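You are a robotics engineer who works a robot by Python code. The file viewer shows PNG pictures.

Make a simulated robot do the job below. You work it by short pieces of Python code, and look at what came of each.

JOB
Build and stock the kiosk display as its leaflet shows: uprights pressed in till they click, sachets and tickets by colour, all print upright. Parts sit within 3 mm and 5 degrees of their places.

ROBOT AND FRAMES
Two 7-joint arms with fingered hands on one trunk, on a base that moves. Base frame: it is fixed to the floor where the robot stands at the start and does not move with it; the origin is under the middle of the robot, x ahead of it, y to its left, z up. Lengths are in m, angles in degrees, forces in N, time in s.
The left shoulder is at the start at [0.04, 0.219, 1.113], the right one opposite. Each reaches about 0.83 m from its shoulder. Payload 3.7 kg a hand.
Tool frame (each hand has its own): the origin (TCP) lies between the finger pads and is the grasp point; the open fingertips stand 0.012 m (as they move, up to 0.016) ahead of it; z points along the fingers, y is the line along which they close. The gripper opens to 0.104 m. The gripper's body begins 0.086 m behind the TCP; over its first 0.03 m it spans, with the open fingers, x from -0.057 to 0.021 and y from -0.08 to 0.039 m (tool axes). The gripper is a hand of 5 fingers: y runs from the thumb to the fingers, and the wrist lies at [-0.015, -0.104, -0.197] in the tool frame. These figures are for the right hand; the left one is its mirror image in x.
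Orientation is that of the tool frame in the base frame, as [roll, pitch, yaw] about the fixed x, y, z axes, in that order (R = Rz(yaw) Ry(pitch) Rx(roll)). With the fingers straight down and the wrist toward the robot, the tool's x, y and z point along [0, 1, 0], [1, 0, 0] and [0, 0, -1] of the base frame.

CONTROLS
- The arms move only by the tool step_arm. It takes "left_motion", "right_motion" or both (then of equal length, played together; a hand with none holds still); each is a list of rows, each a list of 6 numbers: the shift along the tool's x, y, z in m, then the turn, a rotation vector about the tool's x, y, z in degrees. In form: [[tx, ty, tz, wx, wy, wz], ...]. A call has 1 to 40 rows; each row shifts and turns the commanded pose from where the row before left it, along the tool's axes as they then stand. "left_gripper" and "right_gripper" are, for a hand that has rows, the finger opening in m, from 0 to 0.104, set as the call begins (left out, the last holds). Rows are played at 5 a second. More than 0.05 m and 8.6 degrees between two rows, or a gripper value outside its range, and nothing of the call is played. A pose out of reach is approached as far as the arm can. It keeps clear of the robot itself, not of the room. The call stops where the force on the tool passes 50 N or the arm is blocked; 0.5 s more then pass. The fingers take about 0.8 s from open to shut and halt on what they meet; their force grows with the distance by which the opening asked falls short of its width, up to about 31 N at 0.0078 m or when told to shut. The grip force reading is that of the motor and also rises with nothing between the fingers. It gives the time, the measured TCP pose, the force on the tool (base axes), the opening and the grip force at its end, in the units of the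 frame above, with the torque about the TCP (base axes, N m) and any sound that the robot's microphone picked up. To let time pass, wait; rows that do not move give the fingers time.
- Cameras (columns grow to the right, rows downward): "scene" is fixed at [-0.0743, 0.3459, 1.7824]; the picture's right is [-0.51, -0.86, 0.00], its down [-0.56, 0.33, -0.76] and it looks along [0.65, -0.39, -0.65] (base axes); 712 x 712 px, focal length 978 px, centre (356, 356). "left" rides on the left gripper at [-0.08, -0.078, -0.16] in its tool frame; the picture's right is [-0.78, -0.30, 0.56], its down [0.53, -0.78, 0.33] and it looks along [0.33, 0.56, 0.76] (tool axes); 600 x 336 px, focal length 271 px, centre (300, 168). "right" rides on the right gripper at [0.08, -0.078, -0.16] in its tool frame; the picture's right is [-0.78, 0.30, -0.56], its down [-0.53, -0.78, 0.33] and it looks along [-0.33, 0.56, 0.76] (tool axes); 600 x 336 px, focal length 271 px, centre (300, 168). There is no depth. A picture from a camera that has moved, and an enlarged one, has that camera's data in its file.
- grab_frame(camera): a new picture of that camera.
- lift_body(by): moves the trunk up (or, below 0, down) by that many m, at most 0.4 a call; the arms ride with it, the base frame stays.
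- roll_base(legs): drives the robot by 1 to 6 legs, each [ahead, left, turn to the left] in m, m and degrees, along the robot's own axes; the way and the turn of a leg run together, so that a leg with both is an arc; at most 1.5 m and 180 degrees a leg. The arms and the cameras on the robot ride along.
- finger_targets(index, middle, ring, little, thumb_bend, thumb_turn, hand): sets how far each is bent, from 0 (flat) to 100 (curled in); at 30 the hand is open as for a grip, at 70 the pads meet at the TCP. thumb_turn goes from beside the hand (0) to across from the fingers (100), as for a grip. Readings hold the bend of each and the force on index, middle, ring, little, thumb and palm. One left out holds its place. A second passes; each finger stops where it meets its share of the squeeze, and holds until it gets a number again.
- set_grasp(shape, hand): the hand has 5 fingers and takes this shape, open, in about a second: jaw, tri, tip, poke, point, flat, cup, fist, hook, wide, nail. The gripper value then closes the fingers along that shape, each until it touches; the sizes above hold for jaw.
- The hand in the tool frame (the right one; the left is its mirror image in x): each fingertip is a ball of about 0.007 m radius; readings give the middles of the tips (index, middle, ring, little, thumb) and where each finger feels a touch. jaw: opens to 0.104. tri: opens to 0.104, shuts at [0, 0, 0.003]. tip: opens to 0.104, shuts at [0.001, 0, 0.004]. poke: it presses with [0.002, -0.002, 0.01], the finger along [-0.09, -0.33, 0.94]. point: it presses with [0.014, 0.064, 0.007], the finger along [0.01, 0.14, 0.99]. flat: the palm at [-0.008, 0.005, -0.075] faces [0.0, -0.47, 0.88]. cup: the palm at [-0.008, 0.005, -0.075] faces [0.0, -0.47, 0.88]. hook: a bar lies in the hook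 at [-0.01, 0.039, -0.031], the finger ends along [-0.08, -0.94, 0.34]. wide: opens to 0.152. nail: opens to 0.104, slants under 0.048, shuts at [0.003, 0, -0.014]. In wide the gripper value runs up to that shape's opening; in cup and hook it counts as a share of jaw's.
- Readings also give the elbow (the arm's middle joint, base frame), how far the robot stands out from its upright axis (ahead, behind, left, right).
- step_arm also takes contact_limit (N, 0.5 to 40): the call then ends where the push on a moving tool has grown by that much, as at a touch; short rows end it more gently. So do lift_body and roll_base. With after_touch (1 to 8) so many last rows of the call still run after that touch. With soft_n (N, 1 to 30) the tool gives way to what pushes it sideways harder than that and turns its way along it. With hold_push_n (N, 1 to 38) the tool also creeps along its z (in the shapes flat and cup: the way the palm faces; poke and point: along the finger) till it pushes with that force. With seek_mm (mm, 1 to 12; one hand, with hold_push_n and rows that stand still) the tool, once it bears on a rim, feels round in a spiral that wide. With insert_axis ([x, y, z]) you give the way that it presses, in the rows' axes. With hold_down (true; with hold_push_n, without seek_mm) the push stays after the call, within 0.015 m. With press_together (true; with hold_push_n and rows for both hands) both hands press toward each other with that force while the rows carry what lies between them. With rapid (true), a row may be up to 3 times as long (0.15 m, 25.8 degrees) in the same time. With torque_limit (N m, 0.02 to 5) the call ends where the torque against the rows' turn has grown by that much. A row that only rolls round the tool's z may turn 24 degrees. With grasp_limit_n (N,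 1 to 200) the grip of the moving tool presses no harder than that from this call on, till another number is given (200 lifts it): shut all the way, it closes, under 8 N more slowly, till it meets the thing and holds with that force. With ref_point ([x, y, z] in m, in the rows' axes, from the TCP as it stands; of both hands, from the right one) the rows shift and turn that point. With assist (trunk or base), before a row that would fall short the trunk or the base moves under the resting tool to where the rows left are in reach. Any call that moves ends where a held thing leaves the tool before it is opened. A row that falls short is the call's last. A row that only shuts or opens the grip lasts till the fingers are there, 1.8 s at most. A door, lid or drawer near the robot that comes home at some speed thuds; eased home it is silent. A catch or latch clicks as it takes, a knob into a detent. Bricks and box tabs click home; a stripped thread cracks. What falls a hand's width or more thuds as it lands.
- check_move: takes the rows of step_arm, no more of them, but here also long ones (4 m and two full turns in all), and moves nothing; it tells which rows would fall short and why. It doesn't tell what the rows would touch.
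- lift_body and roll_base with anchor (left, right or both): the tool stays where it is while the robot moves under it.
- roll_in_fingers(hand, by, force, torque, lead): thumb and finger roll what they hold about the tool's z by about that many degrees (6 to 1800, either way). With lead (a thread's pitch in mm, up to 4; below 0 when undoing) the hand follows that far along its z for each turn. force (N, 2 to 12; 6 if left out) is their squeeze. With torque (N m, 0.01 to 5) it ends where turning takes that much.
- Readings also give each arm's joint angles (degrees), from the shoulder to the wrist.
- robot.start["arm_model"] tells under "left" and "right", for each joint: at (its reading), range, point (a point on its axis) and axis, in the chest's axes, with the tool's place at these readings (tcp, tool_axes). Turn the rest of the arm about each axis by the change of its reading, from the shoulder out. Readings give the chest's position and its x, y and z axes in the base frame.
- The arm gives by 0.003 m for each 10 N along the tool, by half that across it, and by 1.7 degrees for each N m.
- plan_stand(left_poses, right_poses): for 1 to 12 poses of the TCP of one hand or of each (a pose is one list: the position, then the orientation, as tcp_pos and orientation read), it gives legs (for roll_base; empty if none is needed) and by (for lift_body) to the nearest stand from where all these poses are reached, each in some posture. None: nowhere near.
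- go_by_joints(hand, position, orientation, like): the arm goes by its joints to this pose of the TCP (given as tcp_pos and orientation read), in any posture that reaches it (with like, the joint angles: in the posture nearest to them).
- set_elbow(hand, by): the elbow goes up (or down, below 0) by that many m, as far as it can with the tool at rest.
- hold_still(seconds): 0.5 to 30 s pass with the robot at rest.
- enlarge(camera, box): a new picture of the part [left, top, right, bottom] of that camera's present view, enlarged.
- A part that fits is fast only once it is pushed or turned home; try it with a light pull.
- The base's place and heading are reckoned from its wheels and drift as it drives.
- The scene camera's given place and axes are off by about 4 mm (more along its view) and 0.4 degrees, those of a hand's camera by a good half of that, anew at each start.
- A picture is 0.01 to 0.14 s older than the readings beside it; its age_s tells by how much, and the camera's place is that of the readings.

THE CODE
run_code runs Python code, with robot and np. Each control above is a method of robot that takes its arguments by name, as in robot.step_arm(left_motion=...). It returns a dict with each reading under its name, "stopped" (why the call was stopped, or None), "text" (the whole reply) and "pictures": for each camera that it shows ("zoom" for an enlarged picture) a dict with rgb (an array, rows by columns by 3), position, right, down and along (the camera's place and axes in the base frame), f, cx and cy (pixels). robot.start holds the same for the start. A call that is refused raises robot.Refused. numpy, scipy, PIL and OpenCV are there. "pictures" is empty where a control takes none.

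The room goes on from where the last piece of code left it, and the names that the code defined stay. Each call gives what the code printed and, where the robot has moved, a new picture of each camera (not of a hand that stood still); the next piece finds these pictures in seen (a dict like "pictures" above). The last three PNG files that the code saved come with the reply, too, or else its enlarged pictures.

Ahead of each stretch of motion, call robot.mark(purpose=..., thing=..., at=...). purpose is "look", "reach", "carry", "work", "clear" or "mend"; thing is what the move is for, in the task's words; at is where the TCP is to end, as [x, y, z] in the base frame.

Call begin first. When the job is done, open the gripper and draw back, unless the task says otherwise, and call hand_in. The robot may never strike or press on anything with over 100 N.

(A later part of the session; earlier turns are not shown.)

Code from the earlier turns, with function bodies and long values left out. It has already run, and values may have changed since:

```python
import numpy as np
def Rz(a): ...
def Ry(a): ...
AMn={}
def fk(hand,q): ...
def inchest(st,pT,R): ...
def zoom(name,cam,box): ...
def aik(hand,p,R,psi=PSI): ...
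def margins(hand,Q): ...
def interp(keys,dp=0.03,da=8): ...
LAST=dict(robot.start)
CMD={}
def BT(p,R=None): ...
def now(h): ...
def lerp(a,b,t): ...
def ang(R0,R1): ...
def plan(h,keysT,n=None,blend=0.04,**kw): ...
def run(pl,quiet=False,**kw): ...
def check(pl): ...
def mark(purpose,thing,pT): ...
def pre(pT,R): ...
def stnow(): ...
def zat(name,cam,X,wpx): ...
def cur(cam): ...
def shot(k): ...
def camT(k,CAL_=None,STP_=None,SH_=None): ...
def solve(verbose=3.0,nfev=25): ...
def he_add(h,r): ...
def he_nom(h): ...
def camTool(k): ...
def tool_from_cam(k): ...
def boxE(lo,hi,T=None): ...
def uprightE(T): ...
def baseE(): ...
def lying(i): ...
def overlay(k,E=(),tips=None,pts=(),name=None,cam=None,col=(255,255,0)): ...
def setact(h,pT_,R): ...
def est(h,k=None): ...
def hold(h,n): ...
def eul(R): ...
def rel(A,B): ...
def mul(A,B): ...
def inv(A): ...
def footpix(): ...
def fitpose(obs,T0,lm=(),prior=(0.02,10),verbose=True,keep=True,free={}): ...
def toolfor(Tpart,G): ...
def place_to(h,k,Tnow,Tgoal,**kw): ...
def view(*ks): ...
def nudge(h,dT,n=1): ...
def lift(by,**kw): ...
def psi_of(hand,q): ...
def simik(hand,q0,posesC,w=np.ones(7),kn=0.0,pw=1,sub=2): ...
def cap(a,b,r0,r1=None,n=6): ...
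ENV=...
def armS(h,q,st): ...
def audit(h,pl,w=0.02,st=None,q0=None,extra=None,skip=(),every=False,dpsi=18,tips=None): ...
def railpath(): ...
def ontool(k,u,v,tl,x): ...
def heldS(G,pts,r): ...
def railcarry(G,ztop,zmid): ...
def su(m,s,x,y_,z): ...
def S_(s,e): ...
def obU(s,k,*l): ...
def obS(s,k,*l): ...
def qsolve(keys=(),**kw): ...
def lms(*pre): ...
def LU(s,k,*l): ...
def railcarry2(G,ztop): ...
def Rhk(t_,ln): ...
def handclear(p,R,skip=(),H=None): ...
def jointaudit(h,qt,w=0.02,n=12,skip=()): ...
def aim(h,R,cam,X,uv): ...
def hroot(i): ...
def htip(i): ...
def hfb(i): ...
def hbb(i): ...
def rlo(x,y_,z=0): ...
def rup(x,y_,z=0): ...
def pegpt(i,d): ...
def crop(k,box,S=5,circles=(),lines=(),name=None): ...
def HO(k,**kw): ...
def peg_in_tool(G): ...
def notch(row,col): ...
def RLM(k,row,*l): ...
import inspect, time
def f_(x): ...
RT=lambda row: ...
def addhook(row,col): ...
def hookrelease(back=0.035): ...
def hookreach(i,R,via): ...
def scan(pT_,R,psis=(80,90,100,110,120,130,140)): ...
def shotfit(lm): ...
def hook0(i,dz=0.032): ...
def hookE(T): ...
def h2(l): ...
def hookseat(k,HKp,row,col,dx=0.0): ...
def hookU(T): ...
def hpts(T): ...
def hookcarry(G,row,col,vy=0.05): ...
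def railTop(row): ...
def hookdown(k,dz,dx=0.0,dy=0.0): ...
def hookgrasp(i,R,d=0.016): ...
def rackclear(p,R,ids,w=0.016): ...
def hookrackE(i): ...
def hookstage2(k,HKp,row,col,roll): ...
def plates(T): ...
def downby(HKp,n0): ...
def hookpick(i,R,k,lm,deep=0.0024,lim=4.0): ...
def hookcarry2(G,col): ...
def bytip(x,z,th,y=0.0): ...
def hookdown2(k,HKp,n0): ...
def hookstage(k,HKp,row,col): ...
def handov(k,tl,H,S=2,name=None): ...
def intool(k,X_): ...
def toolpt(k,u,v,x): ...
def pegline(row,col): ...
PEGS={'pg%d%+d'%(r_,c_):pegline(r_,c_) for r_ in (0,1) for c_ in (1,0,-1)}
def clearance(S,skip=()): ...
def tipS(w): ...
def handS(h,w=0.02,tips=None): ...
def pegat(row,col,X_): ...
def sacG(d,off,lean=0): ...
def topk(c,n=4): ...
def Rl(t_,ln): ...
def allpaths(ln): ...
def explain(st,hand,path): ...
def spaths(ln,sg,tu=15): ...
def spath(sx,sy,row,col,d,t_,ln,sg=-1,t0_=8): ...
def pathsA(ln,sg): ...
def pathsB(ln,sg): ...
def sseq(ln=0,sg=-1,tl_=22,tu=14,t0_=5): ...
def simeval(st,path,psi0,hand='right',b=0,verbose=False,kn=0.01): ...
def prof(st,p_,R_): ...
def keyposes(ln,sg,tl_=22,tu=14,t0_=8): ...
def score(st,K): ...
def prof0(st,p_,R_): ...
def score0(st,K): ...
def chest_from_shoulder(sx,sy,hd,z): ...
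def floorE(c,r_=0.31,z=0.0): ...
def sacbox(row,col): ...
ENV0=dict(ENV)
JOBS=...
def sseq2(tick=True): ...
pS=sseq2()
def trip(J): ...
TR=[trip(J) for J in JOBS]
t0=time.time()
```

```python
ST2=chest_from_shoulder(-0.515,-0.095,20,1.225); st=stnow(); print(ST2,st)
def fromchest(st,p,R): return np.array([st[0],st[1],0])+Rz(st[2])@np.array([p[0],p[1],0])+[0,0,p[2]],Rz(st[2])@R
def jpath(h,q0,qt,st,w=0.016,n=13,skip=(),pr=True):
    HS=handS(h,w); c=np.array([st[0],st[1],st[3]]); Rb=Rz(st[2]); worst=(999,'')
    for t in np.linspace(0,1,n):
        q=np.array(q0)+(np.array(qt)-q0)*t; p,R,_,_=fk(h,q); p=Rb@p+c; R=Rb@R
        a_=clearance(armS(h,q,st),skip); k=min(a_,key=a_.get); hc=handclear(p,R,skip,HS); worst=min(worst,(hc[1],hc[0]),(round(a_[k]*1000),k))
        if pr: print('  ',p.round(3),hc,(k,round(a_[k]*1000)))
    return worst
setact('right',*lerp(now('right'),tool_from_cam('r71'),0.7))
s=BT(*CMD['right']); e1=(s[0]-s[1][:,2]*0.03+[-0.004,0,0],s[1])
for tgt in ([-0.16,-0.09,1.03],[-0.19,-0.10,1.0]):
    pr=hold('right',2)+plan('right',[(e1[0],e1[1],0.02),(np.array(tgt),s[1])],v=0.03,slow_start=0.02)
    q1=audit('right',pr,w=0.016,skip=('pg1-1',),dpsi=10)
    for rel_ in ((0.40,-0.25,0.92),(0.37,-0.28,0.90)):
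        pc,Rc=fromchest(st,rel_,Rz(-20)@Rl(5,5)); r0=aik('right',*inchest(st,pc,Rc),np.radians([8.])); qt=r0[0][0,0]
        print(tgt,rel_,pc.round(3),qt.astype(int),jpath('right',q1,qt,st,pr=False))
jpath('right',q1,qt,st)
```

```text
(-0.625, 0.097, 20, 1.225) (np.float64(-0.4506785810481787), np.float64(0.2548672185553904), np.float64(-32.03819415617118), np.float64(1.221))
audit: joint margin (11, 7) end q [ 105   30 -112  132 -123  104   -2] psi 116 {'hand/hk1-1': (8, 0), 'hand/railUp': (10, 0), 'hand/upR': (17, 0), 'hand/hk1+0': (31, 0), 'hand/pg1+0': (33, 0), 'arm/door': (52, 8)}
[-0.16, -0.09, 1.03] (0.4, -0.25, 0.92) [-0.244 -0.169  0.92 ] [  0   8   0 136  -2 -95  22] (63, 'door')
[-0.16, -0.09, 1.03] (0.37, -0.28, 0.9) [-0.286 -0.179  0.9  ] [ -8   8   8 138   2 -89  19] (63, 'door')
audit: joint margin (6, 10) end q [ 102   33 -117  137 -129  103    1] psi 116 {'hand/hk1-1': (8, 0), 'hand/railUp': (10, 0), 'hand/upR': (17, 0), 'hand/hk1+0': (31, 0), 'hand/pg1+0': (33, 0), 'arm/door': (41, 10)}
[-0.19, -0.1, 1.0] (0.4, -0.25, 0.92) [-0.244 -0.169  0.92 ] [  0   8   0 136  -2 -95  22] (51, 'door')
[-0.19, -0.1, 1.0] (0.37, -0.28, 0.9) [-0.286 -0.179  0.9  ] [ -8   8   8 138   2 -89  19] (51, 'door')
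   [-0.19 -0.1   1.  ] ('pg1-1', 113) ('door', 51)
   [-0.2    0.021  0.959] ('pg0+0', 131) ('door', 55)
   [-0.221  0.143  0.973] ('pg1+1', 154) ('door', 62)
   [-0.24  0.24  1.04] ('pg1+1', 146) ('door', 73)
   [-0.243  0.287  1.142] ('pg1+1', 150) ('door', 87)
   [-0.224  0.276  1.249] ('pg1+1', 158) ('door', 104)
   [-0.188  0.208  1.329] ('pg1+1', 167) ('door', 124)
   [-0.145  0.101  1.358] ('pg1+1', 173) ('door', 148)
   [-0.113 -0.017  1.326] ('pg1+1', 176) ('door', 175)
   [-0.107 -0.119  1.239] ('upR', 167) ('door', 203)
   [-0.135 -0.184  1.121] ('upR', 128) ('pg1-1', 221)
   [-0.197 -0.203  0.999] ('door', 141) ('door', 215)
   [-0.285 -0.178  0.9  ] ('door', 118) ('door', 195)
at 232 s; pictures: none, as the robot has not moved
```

```python
from scipy.optimize import minimize
HS0=tipS(0.016)[::3]; cch=np.array([st[0],st[1],st[3]]); Rb=Rz(st[2]); qnow=np.array(LAST['right_joint angles']); rg=AMn['right'][5]
LO=np.array([v[0] for v in ENV.values()])/1000; HI=np.array([v[1] for v in ENV.values()])/1000
LO=np.vstack([LO,[-0.068,-0.076,0.895]]); HI=np.vstack([HI,[0,0.076,1.02]])
qL=np.array(LAST['left_joint angles']); AL=armS('left',qL,st)
def envd(S): return (np.linalg.norm(np.maximum(0,np.maximum(LO[None]-S[:,None,:3],S[:,None,:3]-HI[None])),axis=2)-S[:,3:4]).min()
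def bodyd(S):
    L=(S[:,:3]-cch)@Rb; d1=np.linalg.norm(np.maximum(0,np.maximum([-0.13,-0.14,-0.6]-L,L-[0.13,0.14,0.12])),axis=1); d2=np.linalg.norm(np.maximum(0,np.maximum([-0.06,-0.13,0.1]-L,L-[0.18,0.13,0.36])),axis=1)
    return (np.minimum(d1,d2)-S[:,3]).min()
def state(q):
    p,R,pts,_=fk('right',q); p=Rb@p+cch; R=Rb@R; A=pts@Rb.T+cch
    H=np.c_[p+HS0[:,:3]@R.T,HS0[:,3]]; F=np.array(cap(A[3],A[5],0.07,0.055,4)); U=np.array(cap(A[1],A[3],0.062,0.078,3)); S=np.vstack([H,F])
    dl=(np.linalg.norm(S[:,None,:3]-AL[None,:,:3],axis=2)-S[:,3:4]-AL[None,:,3]).min()
    return p,R,min(envd(np.vstack([S,U])),dl),bodyd(S)
def hopstat(a,b,n=9):
    Z=[state(a+(b-a)*t) for t in np.linspace(0,1,n)]; Pp=np.array([z[0] for z in Z]); u=Pp[-1]-Pp[0]; t=np.clip((Pp-Pp[0])@u/(u@u+1e-9),0,1)
    return dict(len=np.linalg.norm(np.diff(Pp,axis=0),axis=1).sum(),dev=np.linalg.norm(Pp-Pp[0]-t[:,None]*u,axis=1).max(),sink=min(Pp[0,2],Pp[-1,2])-Pp[:,2].min(),env=min(z[2] for z in Z),body=min(z[3] for z in Z),P=Pp)
pA,RA=np.array([-0.10,-0.085,1.045]),s[1]; qA=aik('right',*inchest(st,pA,RA),np.radians([116.]))[0][0,1]
def chestrel(q): p,R,_,_=fk('right',q); return p
qP=aik('right',*inchest(ST2,np.array([0.06,-0.247,0.89]),Rl(3,8)),np.radians([12.]))[0][0,0]; print(qA,qP)
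def cost(x,show_=False):
    S_,E_=x[:7],x[7:]; h1=hopstat(qA,S_,5); h2=hopstat(S_,E_); pe=chestrel(E_); pen=lambda v:max(0,v)**2
    c=h1['len']+h2['len']+np.linalg.norm(pe-chestrel(qP))+0.0012*(np.abs(S_-qA).max()+np.abs(E_-S_).max()+np.abs(qP-E_).max())
    c+=400*(pen(0.05-h1['env'])+pen(0.07-h2['env'])+pen(0.06-h1['body'])+pen(0.07-h2['body'])+pen(h2['dev']-0.15)+pen(h2['sink']-0.03)+pen(pe[0]*0.94-pe[1]*0.342-0.47))
    c+=0.01*(pen(35-S_[5])+pen(E_[5]+30)+pen(abs(psi_of('right',E_)-10)-8)+pen(abs(E_[4])-25)+pen(12-margins('right',S_))+pen(12-margins('right',E_))+pen(abs(psi_of('right',S_)-112)-8)+pen(abs(S_[4]+125)-35))
    if show_: print('S',S_.astype(int),round(psi_of('right',S_)),'E',E_.astype(int),round(psi_of('right',E_)),pe.round(3),{k:round(float(v),3) for k,v in h1.items() if k!='P'},{k:round(float(v),3) for k,v in h2.items() if k!='P'}); print(h1['P'].round(2).tolist(),h2['P'].round(2).tolist())
    return c
t0=time.time()
x0=np.r_[[95,45,-115,135,-125,45,-5],[-15,8,0,125,0,-45,10.]]
o_=minimize(cost,x0,method='Powell',options=dict(maxfev=2500,xtol=0.5,ftol=1e-3)); print(o_.fun,time.time()-t0); cost(o_.x,True)
```

```text
[ 104.3978   24.37   -108.2329  120.1796 -121.8788  102.0747   -9.493 ] [ 24.3286  37.1382  19.7354  70.4052  36.1475 -68.6599  -6.5428]
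1.9348595726093827 9.557172775268555
S [ 111   32  -98  123 -120   46   38] 112 E [-19  15  -2 124   1 -41  47] 18 [ 0.426 -0.215 -0.361] {'len': 0.243, 'dev': 0.029, 'sink': 0.0, 'env': 0.033, 'body': 0.084} {'len': 0.873, 'dev': 0.151, 'sink': 0.0, 'env': 0.06, 'body': 0.067}
[[-0.1, -0.09, 1.05], [-0.07, -0.05, 1.07], [-0.04, -0.01, 1.1], [-0.03, 0.03, 1.15], [-0.02, 0.07, 1.2]] [[-0.02, 0.07, 1.2], [-0.05, 0.16, 1.18], [-0.08, 0.21, 1.22], [-0.08, 0.19, 1.26], [-0.06, 0.12, 1.28], [-0.04, 0.02, 1.24], [-0.05, -0.07, 1.14], [-0.1, -0.14, 1.0], [-0.2, -0.15, 0.86]]
at 232 s; pictures: none, as the robot has not moved
```

```python
def setst(st_):
    global cch,Rb,AL
    cch=np.array([st_[0],st_[1],st_[3]]); Rb=Rz(st_[2]); AL=armS('left',qL,st_)
def drive_stands(a,b,n=7):
    """stands along one body-frame arc from a to b"""
    th=np.radians(b[2]-a[2]); d=Rz(-a[2])[:2,:2]@(np.array(b[:2])-a[:2])
    V=lambda t: np.array([[np.sin(t),-(1-np.cos(t))],[1-np.cos(t),np.sin(t)]])/t if abs(t)>1e-9 else np.eye(2)
    v=np.linalg.solve(V(th),d)
    return [(*(np.array(a[:2])+Rz(a[2])[:2,:2]@(V(th*f)@v*f)),a[2]+np.degrees(th)*f,a[3]) for f in np.linspace(0,1,n)],v
DS,vleg=drive_stands(st,ST2); print(vleg,np.round(DS,3))
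def cost2(x,show_=False):
    S_,E_=x[:7],x[7:]; setst(st); h1=hopstat(qA,S_,4); sw=[]
    for d_ in DS[1:-1]: setst(d_); sw.append(state(S_)[2])
    setst(ST2); h2=hopstat(S_,E_); h3=hopstat(E_,qP,4); pen=lambda v:max(0,v)**2
    c=h1['len']+h2['len']+h3['len']+0.0012*(np.abs(S_-qA).max()+np.abs(E_-S_).max()+np.abs(qP-E_).max())
    c+=400*(pen(0.03-h1['env'])+pen(0.06-min(sw))+pen(0.10-h2['env'])+pen(0.06-h1['body'])+pen(0.07-h2['body'])+pen(h2['dev']-0.16)+pen(h2['sink']-0.03))
    c+=0.01*(pen(35-S_[5])+pen(E_[5]+30)+pen(abs(psi_of('right',E_)-5)-10)+pen(abs(E_[4])-30)+pen(12-margins('right',S_))+pen(12-margins('right',E_))+pen(abs(psi_of('right',S_)-112)-8)+pen(abs(S_[4]+125)-35))
    if show_: print('S',S_.astype(int),round(psi_of('right',S_)),'E',E_.astype(int),round(psi_of('right',E_)),{k:round(float(v),3) for k,v in h1.items() if k!='P'},np.round(sw,3),{k:round(float(v),3) for k,v in h2.items() if k!='P'}); print(h1['P'].round(2).tolist(),h2['P'].round(2).tolist())
    return c
t0=time.time()
for x0 in (np.r_[[105,35,-105,125,-120,50,20],[-15,15,0,125,0,-45,30.]],np.r_[[100,25,-105,130,-120,90,-5],[-5,25,10,120,10,-60,10.]]):
    o_=minimize(cost2,x0,method='Powell',options=dict(maxfev=2200,xtol=0.5,ftol=1e-3)); print(o_.fun,time.time()-t0); cost2(o_.x,True)
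```

```text
[-0.1623 -0.1814] [[ -0.451   0.255 -32.038   1.221]
 [ -0.489   0.241 -23.365   1.221]
 [ -0.524   0.221 -14.692   1.221]
 [ -0.556   0.196  -6.019   1.221]
 [ -0.584   0.167   2.654   1.221]
 [ -0.607   0.133  11.327   1.221]
 [ -0.625   0.097  20.      1.221]]
1.9028790990804318 25.458872318267822
S [110  34 -94 118 -98  46  18] 108 E [-14  14  -5 132  25 -43  56] 17 {'len': 0.239, 'dev': 0.03, 'sink': 0.0, 'env': 0.028, 'body': 0.102} [0.056 0.06  0.069 0.088 0.114] {'len': 0.707, 'dev': 0.161, 'sink': 0.0, 'env': 0.09, 'body': 0.055}
[[-0.1, -0.09, 1.05], [-0.07, -0.03, 1.06], [-0.04, 0.02, 1.11], [-0.03, 0.07, 1.19]] [[-0.22, 0.32, 1.2], [-0.31, 0.35, 1.2], [-0.36, 0.35, 1.24], [-0.35, 0.34, 1.28], [-0.3, 0.32, 1.3], [-0.22, 0.29, 1.26], [-0.17, 0.24, 1.18], [-0.16, 0.19, 1.07], [-0.19, 0.14, 0.97]]
1.6548814964742073 56.36607623100281
S [114  33 -93  99 -89  48  37] 104 E [ 26  23   2 109   3 -30  32] 15 {'len': 0.275, 'dev': 0.032, 'sink': 0.0, 'env': 0.033, 'body': 0.114} [0.061 0.064 0.072 0.088 0.113] {'len': 0.724, 'dev': 0.161, 'sink': 0.0, 'env': 0.098, 'body': 0.141}
[[-0.1, -0.09, 1.05], [-0.05, -0.06, 1.08], [-0.0, -0.04, 1.16], [0.04, -0.04, 1.27]] [[-0.1, 0.3, 1.27], [-0.16, 0.35, 1.29], [-0.2, 0.36, 1.34], [-0.2, 0.34, 1.39], [-0.15, 0.3, 1.42], [-0.09, 0.24, 1.42], [-0.01, 0.17, 1.38], [0.04, 0.09, 1.3], [0.07, 0.01, 1.2]]
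at 232 s; pictures: none, as the robot has not moved
```

```python
setst(st); pP,RP=np.array([0.06,-0.247,0.89]),Rl(3,8)
def cost3(x,show_=False):
    S_,E_=x[:7],x[7:]; h1=hopstat(qA,S_,5); h2=hopstat(S_,E_,7); pe,Re,_,_=state(E_); pen=lambda v:max(0,v)**2
    c=h1['len']+h2['len']+np.linalg.norm(pe-pP)+0.0015*(np.abs(S_-qA).max()+np.abs(E_-S_).max()+ang(Re,RP))
    c+=400*(pen(0.04-h1['env'])+pen(0.075-h2['env'])+pen(0.06-h1['body'])+pen(0.07-h2['body'])+pen(h2['dev']-0.1)+pen(h2['sink']-0.03))
    c+=0.01*(pen(18-S_[5])+pen(E_[5]+22)+pen(abs(psi_of('right',E_)-5)-10)+pen(abs(E_[4])-25)+pen(12-margins('right',S_))+pen(12-margins('right',E_))+pen(abs(psi_of('right',S_)-112)-8)+pen(abs(S_[4]+122)-20))
    if show_: print('S',S_.astype(int),round(psi_of('right',S_)),'E',E_.astype(int),round(psi_of('right',E_)),{k:round(float(v),3) for k,v in h1.items() if k!='P'},{k:round(float(v),3) for k,v in h2.items() if k!='P'},round(ang(Re,RP))); print(h1['P'].round(2).tolist(),h2['P'].round(2).tolist())
    return c
t0=time.time(); sols=[]
for x0 in (np.r_[[90,62,-110,125,-120,20,20],[-10,12,0,128,0,-24,20.]],np.r_[[75,55,-100,125,-120,25,10],[0,15,0,130,0,-35,10.]]):
    o_=minimize(cost3,x0,method='SLSQP',options=dict(maxiter=60,eps=0.05)); o_=minimize(cost3,o_.x,method='Powell',options=dict(maxfev=1500,xtol=0.5,ftol=1e-3)); print(o_.fun,time.time()-t0); cost3(o_.x,True); sols.append(o_.x)
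```

```text
1.539787208449137 28.7545382976532
S [ 109   29  -89  104 -101   41    0] 104 E [  2  13  -6 117   2 -22  67] 15 {'len': 0.327, 'dev': 0.047, 'sink': 0.0, 'env': 0.033, 'body': 0.114} {'len': 0.58, 'dev': 0.099, 'sink': 0.0, 'env': 0.069, 'body': 0.07} 83
[[-0.1, -0.09, 1.05], [-0.06, -0.04, 1.07], [-0.01, -0.0, 1.11], [0.02, 0.03, 1.19], [0.04, 0.06, 1.28]] [[0.04, 0.06, 1.28], [0.01, 0.14, 1.28], [-0.0, 0.14, 1.31], [-0.0, 0.09, 1.32], [0.0, -0.01, 1.27], [-0.02, -0.11, 1.17], [-0.08, -0.18, 1.04]]
2.5841945488413405 42.336793184280396
S [  94   43 -106  126 -101   17  -10] 104 E [-11  13  -6 117  23 -20  89] 16 {'len': 0.253, 'dev': 0.069, 'sink': 0.044, 'env': 0.02, 'body': 0.114} {'len': 0.505, 'dev': 0.106, 'sink': 0.0, 'env': 0.028, 'body': 0.063} 110
[[-0.1, -0.09, 1.05], [-0.1, -0.03, 1.01], [-0.1, 0.03, 1.0], [-0.1, 0.08, 1.03], [-0.1, 0.11, 1.09]] [[-0.1, 0.11, 1.09], [-0.09, 0.16, 1.13], [-0.07, 0.16, 1.17], [-0.04, 0.12, 1.18], [-0.03, 0.04, 1.15], [-0.05, -0.04, 1.07], [-0.12, -0.12, 0.96]]
at 232 s; pictures: none, as the robot has not moved
```

```python
from scipy.optimize import least_squares as lsq
def straight(pt,q6,q5,q7,psi):
    f=lambda q:np.r_[(state_p(np.r_[q,q5,q6,q7])-pt)*1000,psi_of('right',np.r_[q,q5,q6,q7])-psi]
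    s_=lsq(f,[85,15,-110,45.] if psi>60 else [55,5,0,45.]); return np.r_[s_.x,q5,q6,q7]
def state_p(q): return Rb@fk('right',q)[0]+cch
S0=straight(np.array([0.08,-0.33,1.06]),20,-120,-20,112); E0=straight(np.array([0.08,-0.33,1.06]),-24,0,-20,5); print(S0.astype(int),E0.astype(int))
def cost4(x,show_=False):
    S_,E_=x[:7],x[7:]; h2=hopstat(S_,E_,7); pe,Re,_,_=state(E_); ps,Rs_,_,_=state(S_); pen=lambda v:max(0,v)**2
    c=np.linalg.norm(ps-[-0.07,-0.2,1.06])+h2['len']+np.linalg.norm(pe-pP)+0.0015*(ang(Rs_,RA)+np.abs(E_-S_).max()+ang(Re,RP))
    c+=400*(pen(0.07-h2['env'])+pen(h2['dev']-0.1)+pen(h2['sink']-0.03))
    c+=0.01*(pen(18-S_[5])+pen(E_[5]+22)+pen(abs(psi_of('right',E_)-0)-12)+pen(abs(E_[4])-25)+pen(20-margins('right',S_))+pen(20-margins('right',E_))+pen(abs(psi_of('right',S_)-114)-6)+pen(abs(S_[4]+122)-20))
    if show_: print('S',S_.astype(int),round(psi_of('right',S_)),'E',E_.astype(int),round(psi_of('right',E_)),{k:round(float(v),3) for k,v in h2.items() if k!='P'},round(ang(Rs_,RA)),round(ang(Re,RP))); print(h2['P'].round(2).tolist())
    return c
cost4(np.r_[S0,E0],True)
o_=minimize(cost4,np.r_[S0,E0],method='SLSQP',options=dict(maxiter=80,eps=0.05)); o_=minimize(cost4,o_.x,method='Powell',options=dict(maxfev=2000,xtol=0.5,ftol=1e-3)); print(o_.fun); cost4(o_.x,True)
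qS,qE=o_.x[:7],o_.x[7:]; jpath('right',qS,qE,st,n=9)
```

```text
[  96   34 -117   64 -120   20  -20] [ 41   2  -4  72   0 -24 -20]
S [  96   34 -117   64 -120   20  -20] 112 E [ 41   2  -4  72   0 -24 -20] 5 {'len': 0.619, 'dev': 0.274, 'sink': 0.0, 'env': -0.006, 'body': 0.093} 50 63
[[0.08, -0.33, 1.06], [0.14, -0.2, 1.11], [0.17, -0.13, 1.18], [0.17, -0.15, 1.24], [0.15, -0.21, 1.24], [0.12, -0.29, 1.17], [0.08, -0.33, 1.06]]
1.2683135589633718
S [  98   28 -110   53 -101   17  -36] 107 E [ 40  13  -6  57  12 -21  -7] 13 {'len': 0.476, 'dev': 0.103, 'sink': 0.0, 'env': 0.063, 'body': 0.124} 59 51
[[0.13, -0.33, 1.15], [0.16, -0.26, 1.17], [0.17, -0.25, 1.2], [0.16, -0.29, 1.19], [0.13, -0.35, 1.14], [0.08, -0.39, 1.04], [0.03, -0.4, 0.93]]
   [ 0.128 -0.325  1.149] ('wall', 102) ('door', 64)
   [ 0.157 -0.268  1.166] ('upR', 109) ('door', 69)
   [ 0.169 -0.244  1.189] ('upR', 89) ('door', 76)
   [ 0.169 -0.254  1.203] ('upR', 80) ('upR', 67)
   [ 0.157 -0.288  1.193] ('upR', 75) ('upR', 58)
   [ 0.136 -0.332  1.155] ('upR', 77) ('upR', 58)
   [ 0.106 -0.37   1.092] ('upR', 65) ('upR', 73)
   [ 0.069 -0.394  1.013] ('upR', 59) ('upR', 104)
   [ 0.026 -0.4    0.933] ('sach1', 63) ('door', 96)
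at 232 s; pictures: none, as the robot has not moved
```

```python
DS,vleg=drive_stands(st,ST2,13)
def anchorsim(q,verbose=False):
    setst(st); p_,R_,_,_=state(q); Q=simik('right',q,[inchest(d_,p_,R_) for d_ in DS],kn=0.0,sub=1); cl=[]
    for d_,qq in zip(DS,Q):
        c=clearance(armS('right',qq,d_)); k=min(c,key=c.get); cl.append(c[k])
        if verbose: print('  ',qq.astype(int),round(psi_of('right',qq)),k,round(c[k]*1000))
    return min(cl),Q[-1]
def cost5(x,show_=False):
    S_,E_=x[:7],x[7:]; setst(st); h2=hopstat(S_,E_,7); pe,Re,_,_=state(E_); ps,Rs_,_,_=state(S_); pen=lambda v:max(0,v)**2
    c=np.linalg.norm(ps-[-0.07,-0.2,1.06])+h2['len']+np.linalg.norm(pe-pP)+0.0015*(ang(Rs_,RA)+np.abs(E_-S_).max()+ang(Re,RP))
    c+=900*(pen(0.08-h2['env'])+pen(h2['dev']-0.13)+pen(h2['sink']-0.03))
    c+=0.01*(pen(24-S_[5])+pen(E_[5]+26)+pen(abs(psi_of('right',E_)+18)-4)+pen(abs(E_[4])-30)+pen(14-margins('right',S_))+pen(14-margins('right',E_))+pen(abs(psi_of('right',S_)-114)-6)+pen(abs(S_[4]+122)-16))
    if show_: print('S',S_.astype(int),round(psi_of('right',S_)),'E',E_.astype(int),round(psi_of('right',E_)),{k:round(float(v),3) for k,v in h2.items() if k!='P'},round(ang(Rs_,RA)),round(ang(Re,RP))); print(h2['P'].round(2).tolist())
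    return c
o_=minimize(cost5,np.r_[qS,qE],method='SLSQP',options=dict(maxiter=120,eps=0.05)); o_=minimize(cost5,o_.x,method='Powell',options=dict(maxfev=2500,xtol=0.5,ftol=1e-3)); print(o_.fun); cost5(o_.x,True)
qS,qE=o_.x[:7],o_.x[7:]; jpath('right',qS,qE,st,n=9); anchorsim(qE,True)
for d_ in DS[::2]:
    setst(d_); p_,R_,_,_=fk('left',qL); p_=Rb@p_+cch; R_=Rb@R_; c=clearance(AL); k=min(c,key=c.get); print('left',p_.round(3),handclear(p_,R_,(),handS('left',0.015)),k,round(c[k]*1000))
setst(st)
```

```text
2.163689356698829
S [ 104   23 -107   51 -105   23  -33] 106 E [ 43   1  15  53  12 -26  -9] -12 {'len': 0.674, 'dev': 0.132, 'sink': 0.0, 'env': 0.054, 'body': 0.099} 61 55
[[0.16, -0.29, 1.24], [0.19, -0.2, 1.28], [0.19, -0.19, 1.32], [0.17, -0.26, 1.31], [0.14, -0.35, 1.22], [0.1, -0.4, 1.08], [0.04, -0.39, 0.92]]
   [ 0.158 -0.289  1.241] ('wall', 139) ('door', 85)
   [ 0.187 -0.212  1.266] ('upR', 152) ('door', 91)
   [ 0.195 -0.183  1.303] ('back', 143) ('door', 100)
   [ 0.188 -0.203  1.327] ('upR', 146) ('door', 110)
   [ 0.173 -0.26   1.313] ('upR', 112) ('upR', 103)
   [ 0.15  -0.326  1.254] ('upR', 70) ('upR', 86)
   [ 0.121 -0.378  1.156] ('upR', 45) ('upR', 78)
   [ 0.083 -0.4    1.039] ('upR', 48) ('upR', 96)
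   [ 0.038 -0.392  0.925] ('sach1', 49) ('door', 118)
   [ 43   1  15  53  12 -26  -9] -12 door 118
   [ 42   3  18  56   9 -27  -7] -14 door 117
   [ 41   4  21  58   6 -27  -5] -16 door 116
   [ 39   5  24  60   4 -28  -3] -18 door 115
   [ 38   6  28  63   2 -29  -1] -19 door 114
   [ 36   7  31  66   0 -30   0] -21 door 113
   [ 35   8  34  69  -1 -31   1] -22 door 112
   [ 33   9  37  71  -3 -32   2] -23 door 111
   [ 31   9  41  74  -4 -33   3] -24 door 110
   [ 29  10  44  77  -5 -33   4] -25 door 109
   [ 27  10  48  80  -7 -34   5] -26 door 109
   [ 26  10  51  83  -8 -35   6] -27 door 108
   [ 24  10  54  86  -9 -36   7] -28 door 107
left [0.131 0.157 0.959] ('upL', 110) back 144
left [0.101 0.232 0.959] ('upL', 117) gift 152
left [0.06  0.301 0.959] ('gift', 123) gift 156
left [0.009 0.363 0.959] ('gift', 123) gift 185
left [-0.05   0.417  0.959] ('tray', 138) table 202
left [-0.117  0.461  0.959] ('tray', 140) table 224
left [-0.19   0.495  0.959] ('tray', 153) table 273
at 232 s; pictures: none, as the robot has not moved
```

```python
def cost6(x,show_=False):
    S_,E_=x[:7],x[7:]; setst(st); h2=hopstat(S_,E_,7); pe,Re,_,_=state(E_); ps,Rs_,_,_=state(S_); pen=lambda v:max(0,v)**2
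    c=np.linalg.norm(ps-[-0.07,-0.2,1.06])+h2['len']+np.linalg.norm(pe-pP)+0.0015*(ang(Rs_,RA)+np.abs(E_-S_).max()+ang(Re,RP))
    c+=900*(pen(0.08-h2['env'])+pen(h2['dev']-0.13)+pen(h2['sink']-0.03))
    c+=0.01*(pen(24-S_[5])+pen(E_[5]+26)+pen(abs(psi_of('right',E_)-22)-3)+pen(abs(E_[4])-35)+pen(14-margins('right',S_))+pen(14-margins('right',E_))+pen(abs(psi_of('right',S_)-114)-6)+pen(abs(S_[4]+115)-16))
    if show_: print('S',S_.astype(int),round(psi_of('right',S_)),'E',E_.astype(int),round(psi_of('right',E_)),{k:round(float(v),3) for k,v in h2.items() if k!='P'},round(ang(Rs_,RA)),round(ang(Re,RP))); print(h2['P'].round(2).tolist())
    return c
o_=minimize(cost6,np.r_[[100,27,-108,52,-103,24,-35],[45,15,-12,55,15,-26,-7.]],method='SLSQP',options=dict(maxiter=120,eps=0.05)); o_=minimize(cost6,o_.x,method='Powell',options=dict(maxfev=2500,xtol=0.5,ftol=1e-3)); print(o_.fun); cost6(o_.x,True)
qS,qE=o_.x[:7],o_.x[7:]; jpath('right',qS,qE,st,n=7); print(anchorsim(qE)); setst(st)
pS_,RS_,_,_=state(qS)
setact('right',*lerp(now('right'),tool_from_cam('r71'),0.7))
pr,e=hookrelease(); keep=CMD['right']; CMD['right']=pr[-1]
p2=plan('right',[(np.array([-0.065,-0.12,1.10]),lerp(e,(pS_,RS_),0.1)[1],0.04),(np.array([0.0,-0.25,1.16]),lerp(e,(pS_,RS_),0.5)[1],0.08),(pS_,RS_)],v=0.036); CMD['right']=keep
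q1=audit('right',pr+p2,w=0.016,skip=('pg1-1',),dpsi=8,every=True); check({'right':pr+p2})
```

```text
1.2917768937661591
S [  99   26 -111   51  -99   23  -59] 108 E [ 45  15 -13  55  17 -26  -7] 20 {'len': 0.497, 'dev': 0.118, 'sink': 0.0, 'env': 0.07, 'body': 0.141} 42 46
[[0.13, -0.32, 1.14], [0.17, -0.25, 1.17], [0.18, -0.24, 1.21], [0.16, -0.29, 1.21], [0.13, -0.35, 1.15], [0.09, -0.39, 1.05], [0.05, -0.39, 0.94]]
   [ 0.125 -0.324  1.141] ('wall', 102) ('door', 70)
   [ 0.165 -0.249  1.172] ('upR', 110) ('door', 75)
   [ 0.175 -0.241  1.208] ('upR', 94) ('door', 83)
   [ 0.162 -0.288  1.207] ('upR', 85) ('upR', 67)
   [ 0.133 -0.35   1.149] ('upR', 87) ('upR', 65)
   [ 0.092 -0.388  1.05 ] ('upR', 60) ('upR', 86)
   [ 0.046 -0.387  0.945] ('sach1', 66) ('door', 99)
(np.float64(0.052804496004452986), array([  9.6607,  29.0264,  32.6922,  87.7127,  -7.8499, -43.3699,  15.7519]))
0 [-0.024 -0.071  1.012] [  99   13 -109  101 -124   96  -13] 117 19
1 [-0.024 -0.071  1.012] [  99   13 -109  101 -124   96  -13] 117 19
2 [-0.027 -0.07   1.017] [  99   13 -109  102 -123   96  -13] 118 18
3 [-0.035 -0.069  1.028] [ 101   14 -108  104 -122   97  -13] 118 17
4 [-0.042 -0.068  1.039] [ 102   15 -108  106 -121   98  -13] 118 16
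5 [-0.045 -0.068  1.042] [ 103   15 -107  107 -120   99  -12] 118 16
6 [-0.048 -0.077  1.053] [ 104   18 -107  108 -120   98  -13] 118 16
7 [-0.056 -0.098  1.076] [ 107   23 -106  111 -120   96  -16] 116 18
8 [-0.058 -0.125  1.099] [ 109   29 -106  112 -121   93  -20] 114 22
9 [-0.048 -0.155  1.116] [ 110   34 -105  110 -122   87  -25] 111 27
10 [-0.033 -0.184  1.13 ] [ 110   37 -104  106 -124   81  -29] 108 34
11 [-0.016 -0.214  1.142] [ 109   39 -103  101 -124   74  -34] 104 39
12 [ 0.006 -0.241  1.15 ] [ 107   40 -102   94 -124   66  -38] 101 39
13 [ 0.032 -0.266  1.153] [ 104   40 -101   87 -124   57  -41] 99 40
14 [ 0.061 -0.286  1.151] [ 101   37  -99   77 -123   48  -45] 97 41
15 [ 0.092 -0.304  1.146] [  97   34  -98   67 -119   39  -50] 96 44
16 [ 0.116 -0.319  1.143] [  94   30  -96   56 -113   32  -58] 95 51
17 [ 0.125 -0.324  1.141] [  93   28  -95   51 -109   30  -62] 94 50
audit: joint margin (16, 4) end q [  93   28  -95   51 -109   30  -62] psi 94 {'hand/hk1-1': (8, 0), 'hand/railUp': (10, 0), 'hand/upR': (17, 0), 'hand/hk1+0': (31, 0), 'hand/pg1+0': (33, 0), 'arm/door': (33, 12)}
{'right': 18} every row is in reach
at 232 s; pictures: scene
```

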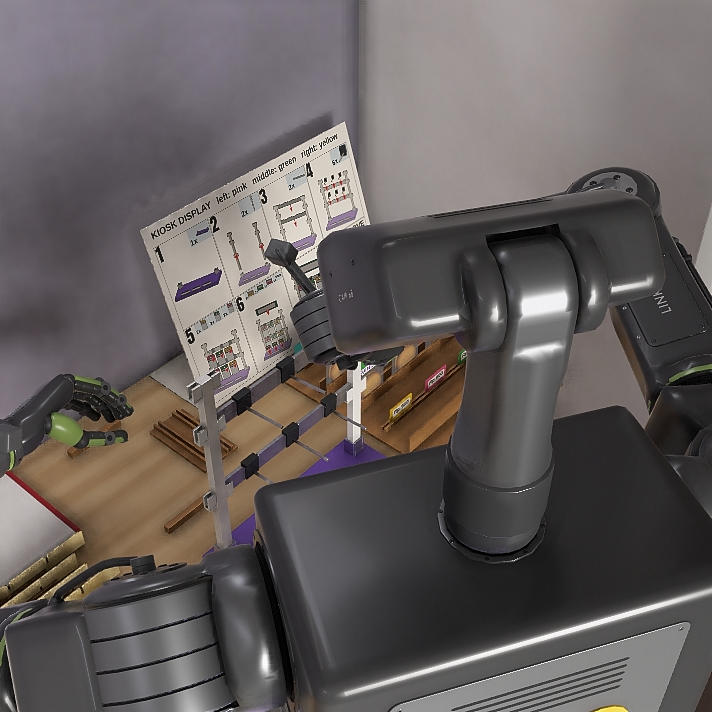

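```python
keep=CMD['right']; CMD['right']=pr[-1]
p2=plan('right',[(np.array([-0.045,-0.10,1.125]),lerp(e,(pS_,RS_),0.1)[1],0.04),(np.array([0.045,-0.21,1.16]),lerp(e,(pS_,RS_),0.5)[1],0.08),(pS_,RS_)],v=0.036); CMD['right']=keep
q1=audit('right',pr+p2,w=0.016,skip=('pg1-1','hk1-1','railUp','hk1+0','pg1+0'),dpsi=8)
if check({'right':pr+p2}):
    mark('clear','hook 6',e[0])
    r=run({'right':pr},right_gripper=0.016,quiet=True); print(r['stopped'])
    zat('l72','left',notch(1,-1)+[0,0.02,-0.004],130); zoom('r72a','right',[150,150,400,290])
    if not r['stopped']:
        mark('reach','green sachet',pS_)
        r=run({'right':p2+[p2[-1]]},right_gripper=0.016)
        view('l72','r72a')
```

```text
audit: joint margin (16, 4) end q [  92   28  -94   51 -110   30  -63] psi 92 {'hand/upR': (17, 0), 'arm/door': (50, 14), 'hand/hk0-1': (85, 0), 'hand/hk1+1': (86, 0), 'hand/railLo': (87, 0), 'hand/pg1+1': (92, 0)}
{'right': 18} every row is in reach
None
t 238.1 stopped: None
right T [ 127.2 -323.4 1140.1] err [ 2.   0.8 -1.1] [-0.31 -0.04  0.  ] F [ 0.1  0.1 -0.2] w 0.0167 g 0.0 ff [0.1, 0.0, 0.0, 0.0, 0.1, 0.1]
   q [92.4, 28.5, -92.6, 52.7, -113.1, 31.4, -61.4] elbow [-0.364 -0.219  1.233]
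at 238 s; pictures: scene, right, v_l72.png, v_r72a.png
```

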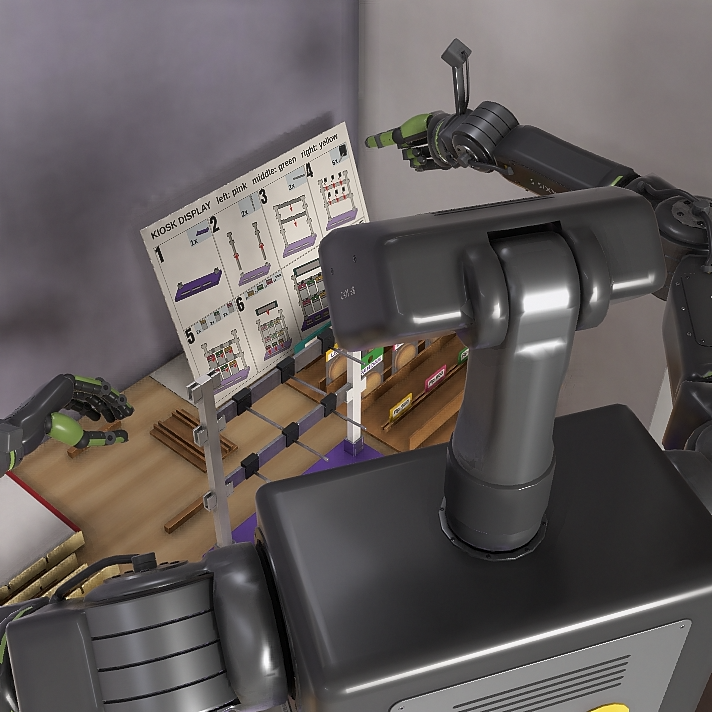

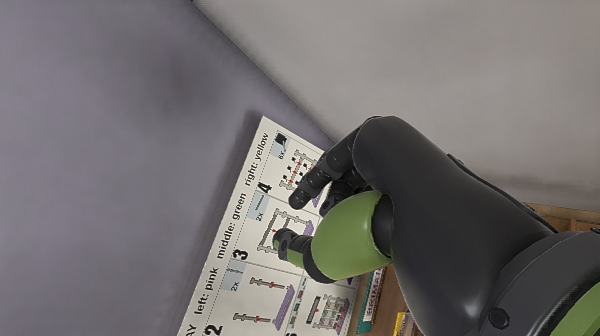

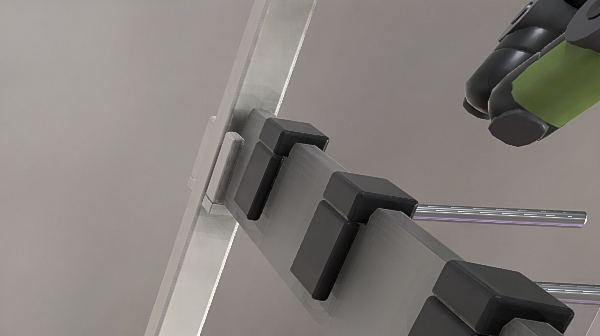

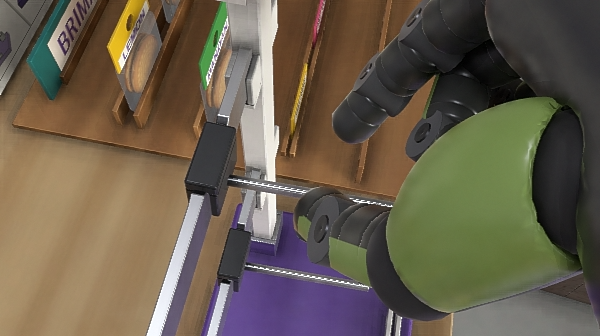

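```python
zat('s73a','scene',[-0.04,0.0,1.015],150); zat('s73b','scene',[-0.04,0.0,0.905],150)
zat('l73a','left',[-0.04,0.0,1.015],200); zat('l73b','left',[-0.04,0.0,0.905],200)
PE=list(PEGS.values())
for k in ('s73a','s73b'): crop(k,(0,0,712,712),2,lines=PE+railTop(0)+railTop(1))
st=stnow(); setst(st); qS=np.array(LAST['right_joint angles']); DS,vleg=drive_stands(st,ST2,13)
f_=lambda E_:cost6(np.r_[qS,E_])
o_=minimize(f_,qE,method='SLSQP',options=dict(maxiter=120,eps=0.05)); o_=minimize(f_,o_.x,method='Powell',options=dict(maxfev=1500,xtol=0.5,ftol=1e-4)); qE=o_.x; cost6(np.r_[qS,qE],True)
jpath('right',qS,qE,st,n=9); print(anchorsim(qE)); setst(st)
```

```text
S [  92   28  -92   52 -113   31  -61] 91 E [ 44  14 -15  55  17 -25  -7] 20 {'len': 0.487, 'dev': 0.105, 'sink': 0.0, 'env': 0.063, 'body': 0.135} 42 45
[[0.13, -0.32, 1.15], [0.16, -0.25, 1.18], [0.16, -0.25, 1.22], [0.15, -0.3, 1.21], [0.12, -0.36, 1.15], [0.09, -0.39, 1.05], [0.06, -0.37, 0.94]]
   [ 0.126 -0.322  1.149] ('wall', 104) ('door', 63)
   [ 0.153 -0.266  1.17 ] ('upR', 130) ('door', 68)
   [ 0.165 -0.245  1.201] ('upR', 107) ('door', 75)
   [ 0.163 -0.26   1.221] ('upR', 104) ('door', 83)
   [ 0.151 -0.301  1.214] ('upR', 97) ('upR', 81)
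   [ 0.131 -0.347  1.172] ('upR', 95) ('upR', 75)
   [ 0.107 -0.38   1.103] ('upR', 82) ('upR', 78)
   [ 0.082 -0.387  1.019] ('upR', 54) ('upR', 93)
   [ 0.057 -0.368  0.94 ] ('upR', 51) ('door', 110)
(np.float64(0.06033856947939738), array([ 11.0492,  28.0072,  30.8575,  86.5819,  -8.1845, -42.4094,  15.7622]))
at 238 s; pictures: c_s73a.png, c_s73b.png
```

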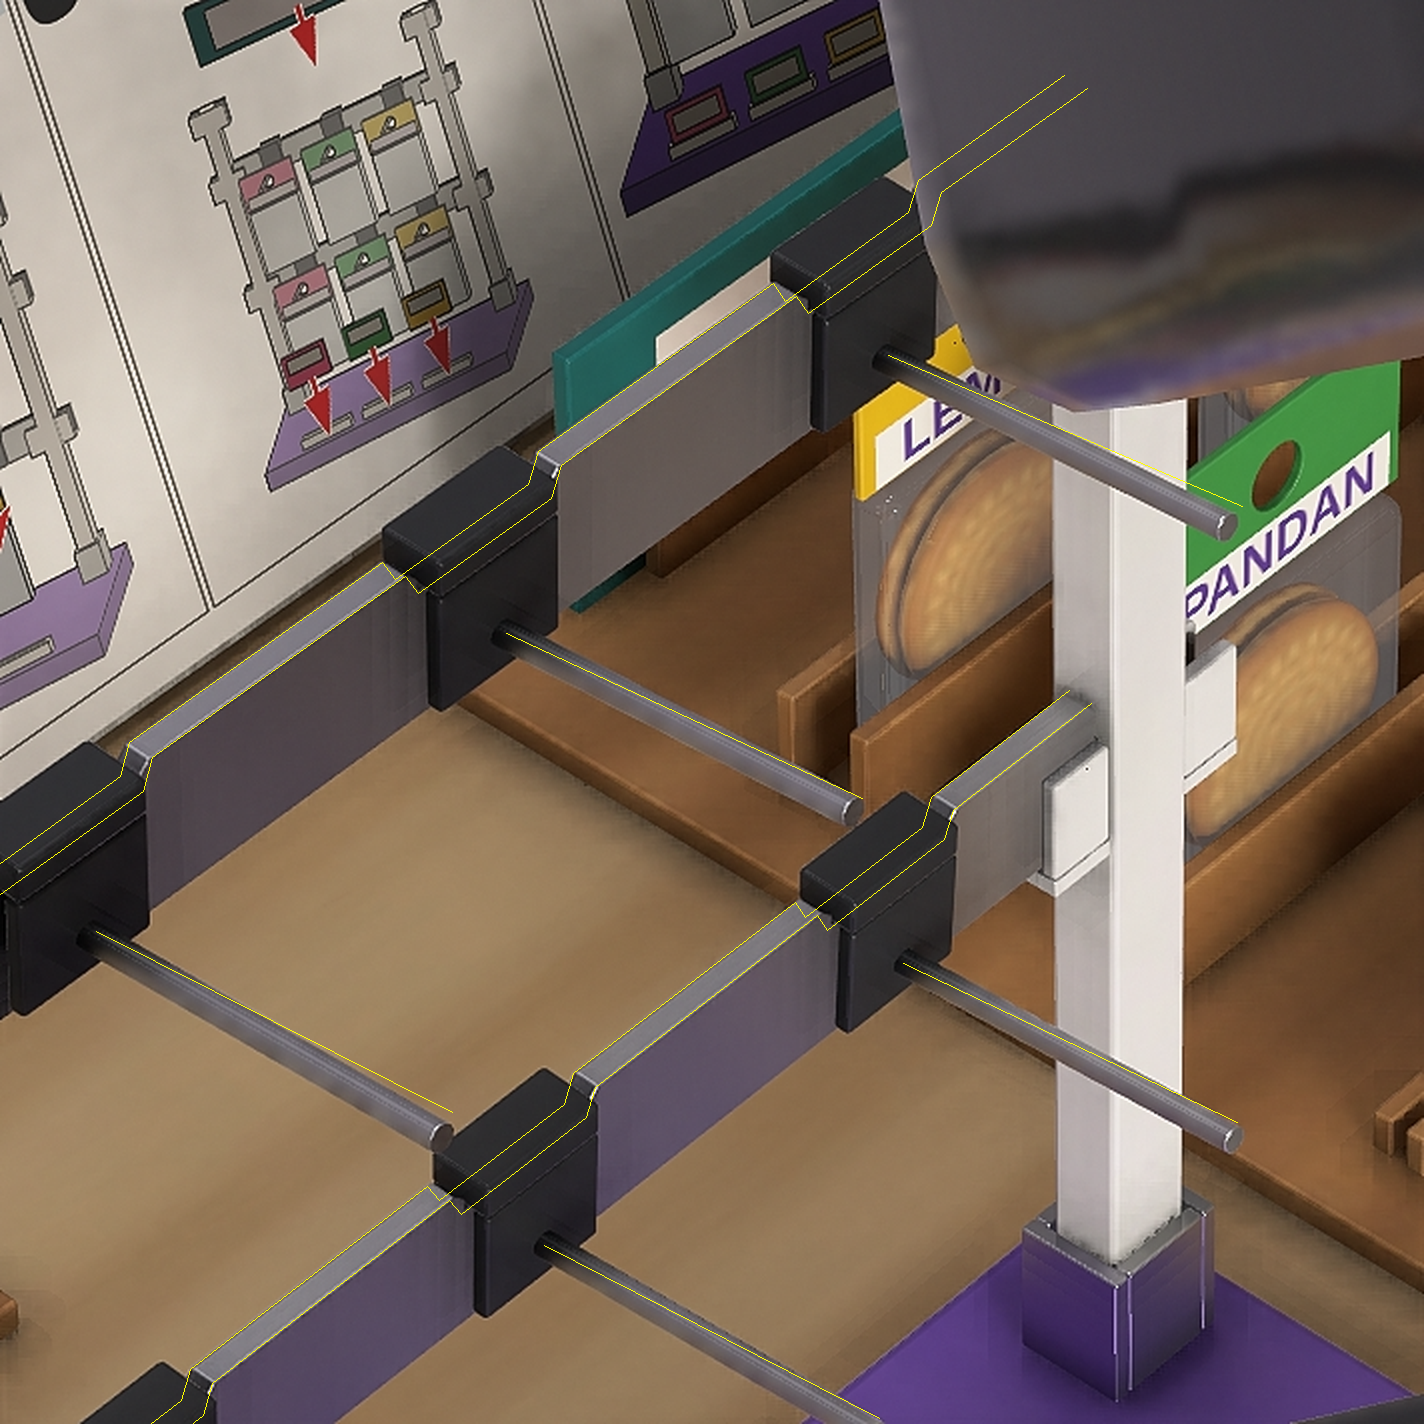

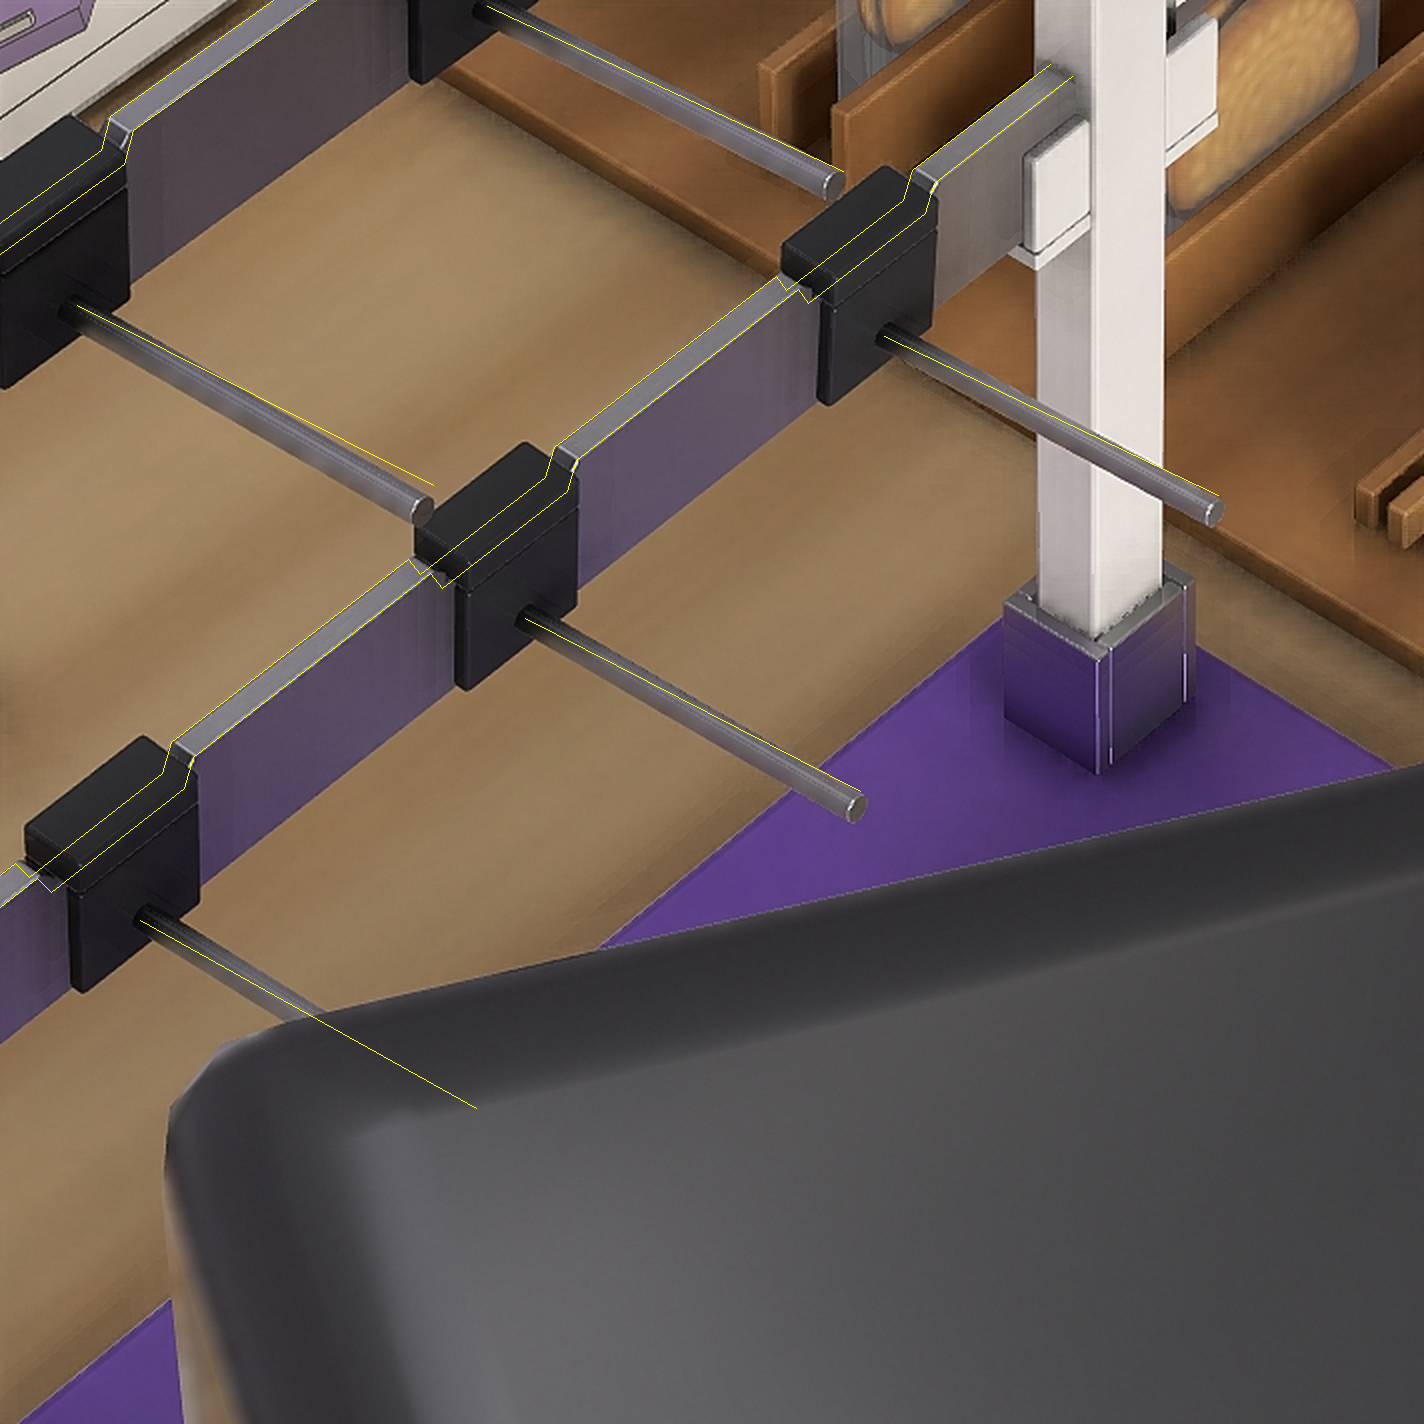

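```python
for k in ('l73a','l73b'): crop(k,(0,0,600,336),2,lines=PE+railTop(0)+railTop(1))
```

```text
at 238 s; pictures: c_l73a.png, c_l73b.png
```

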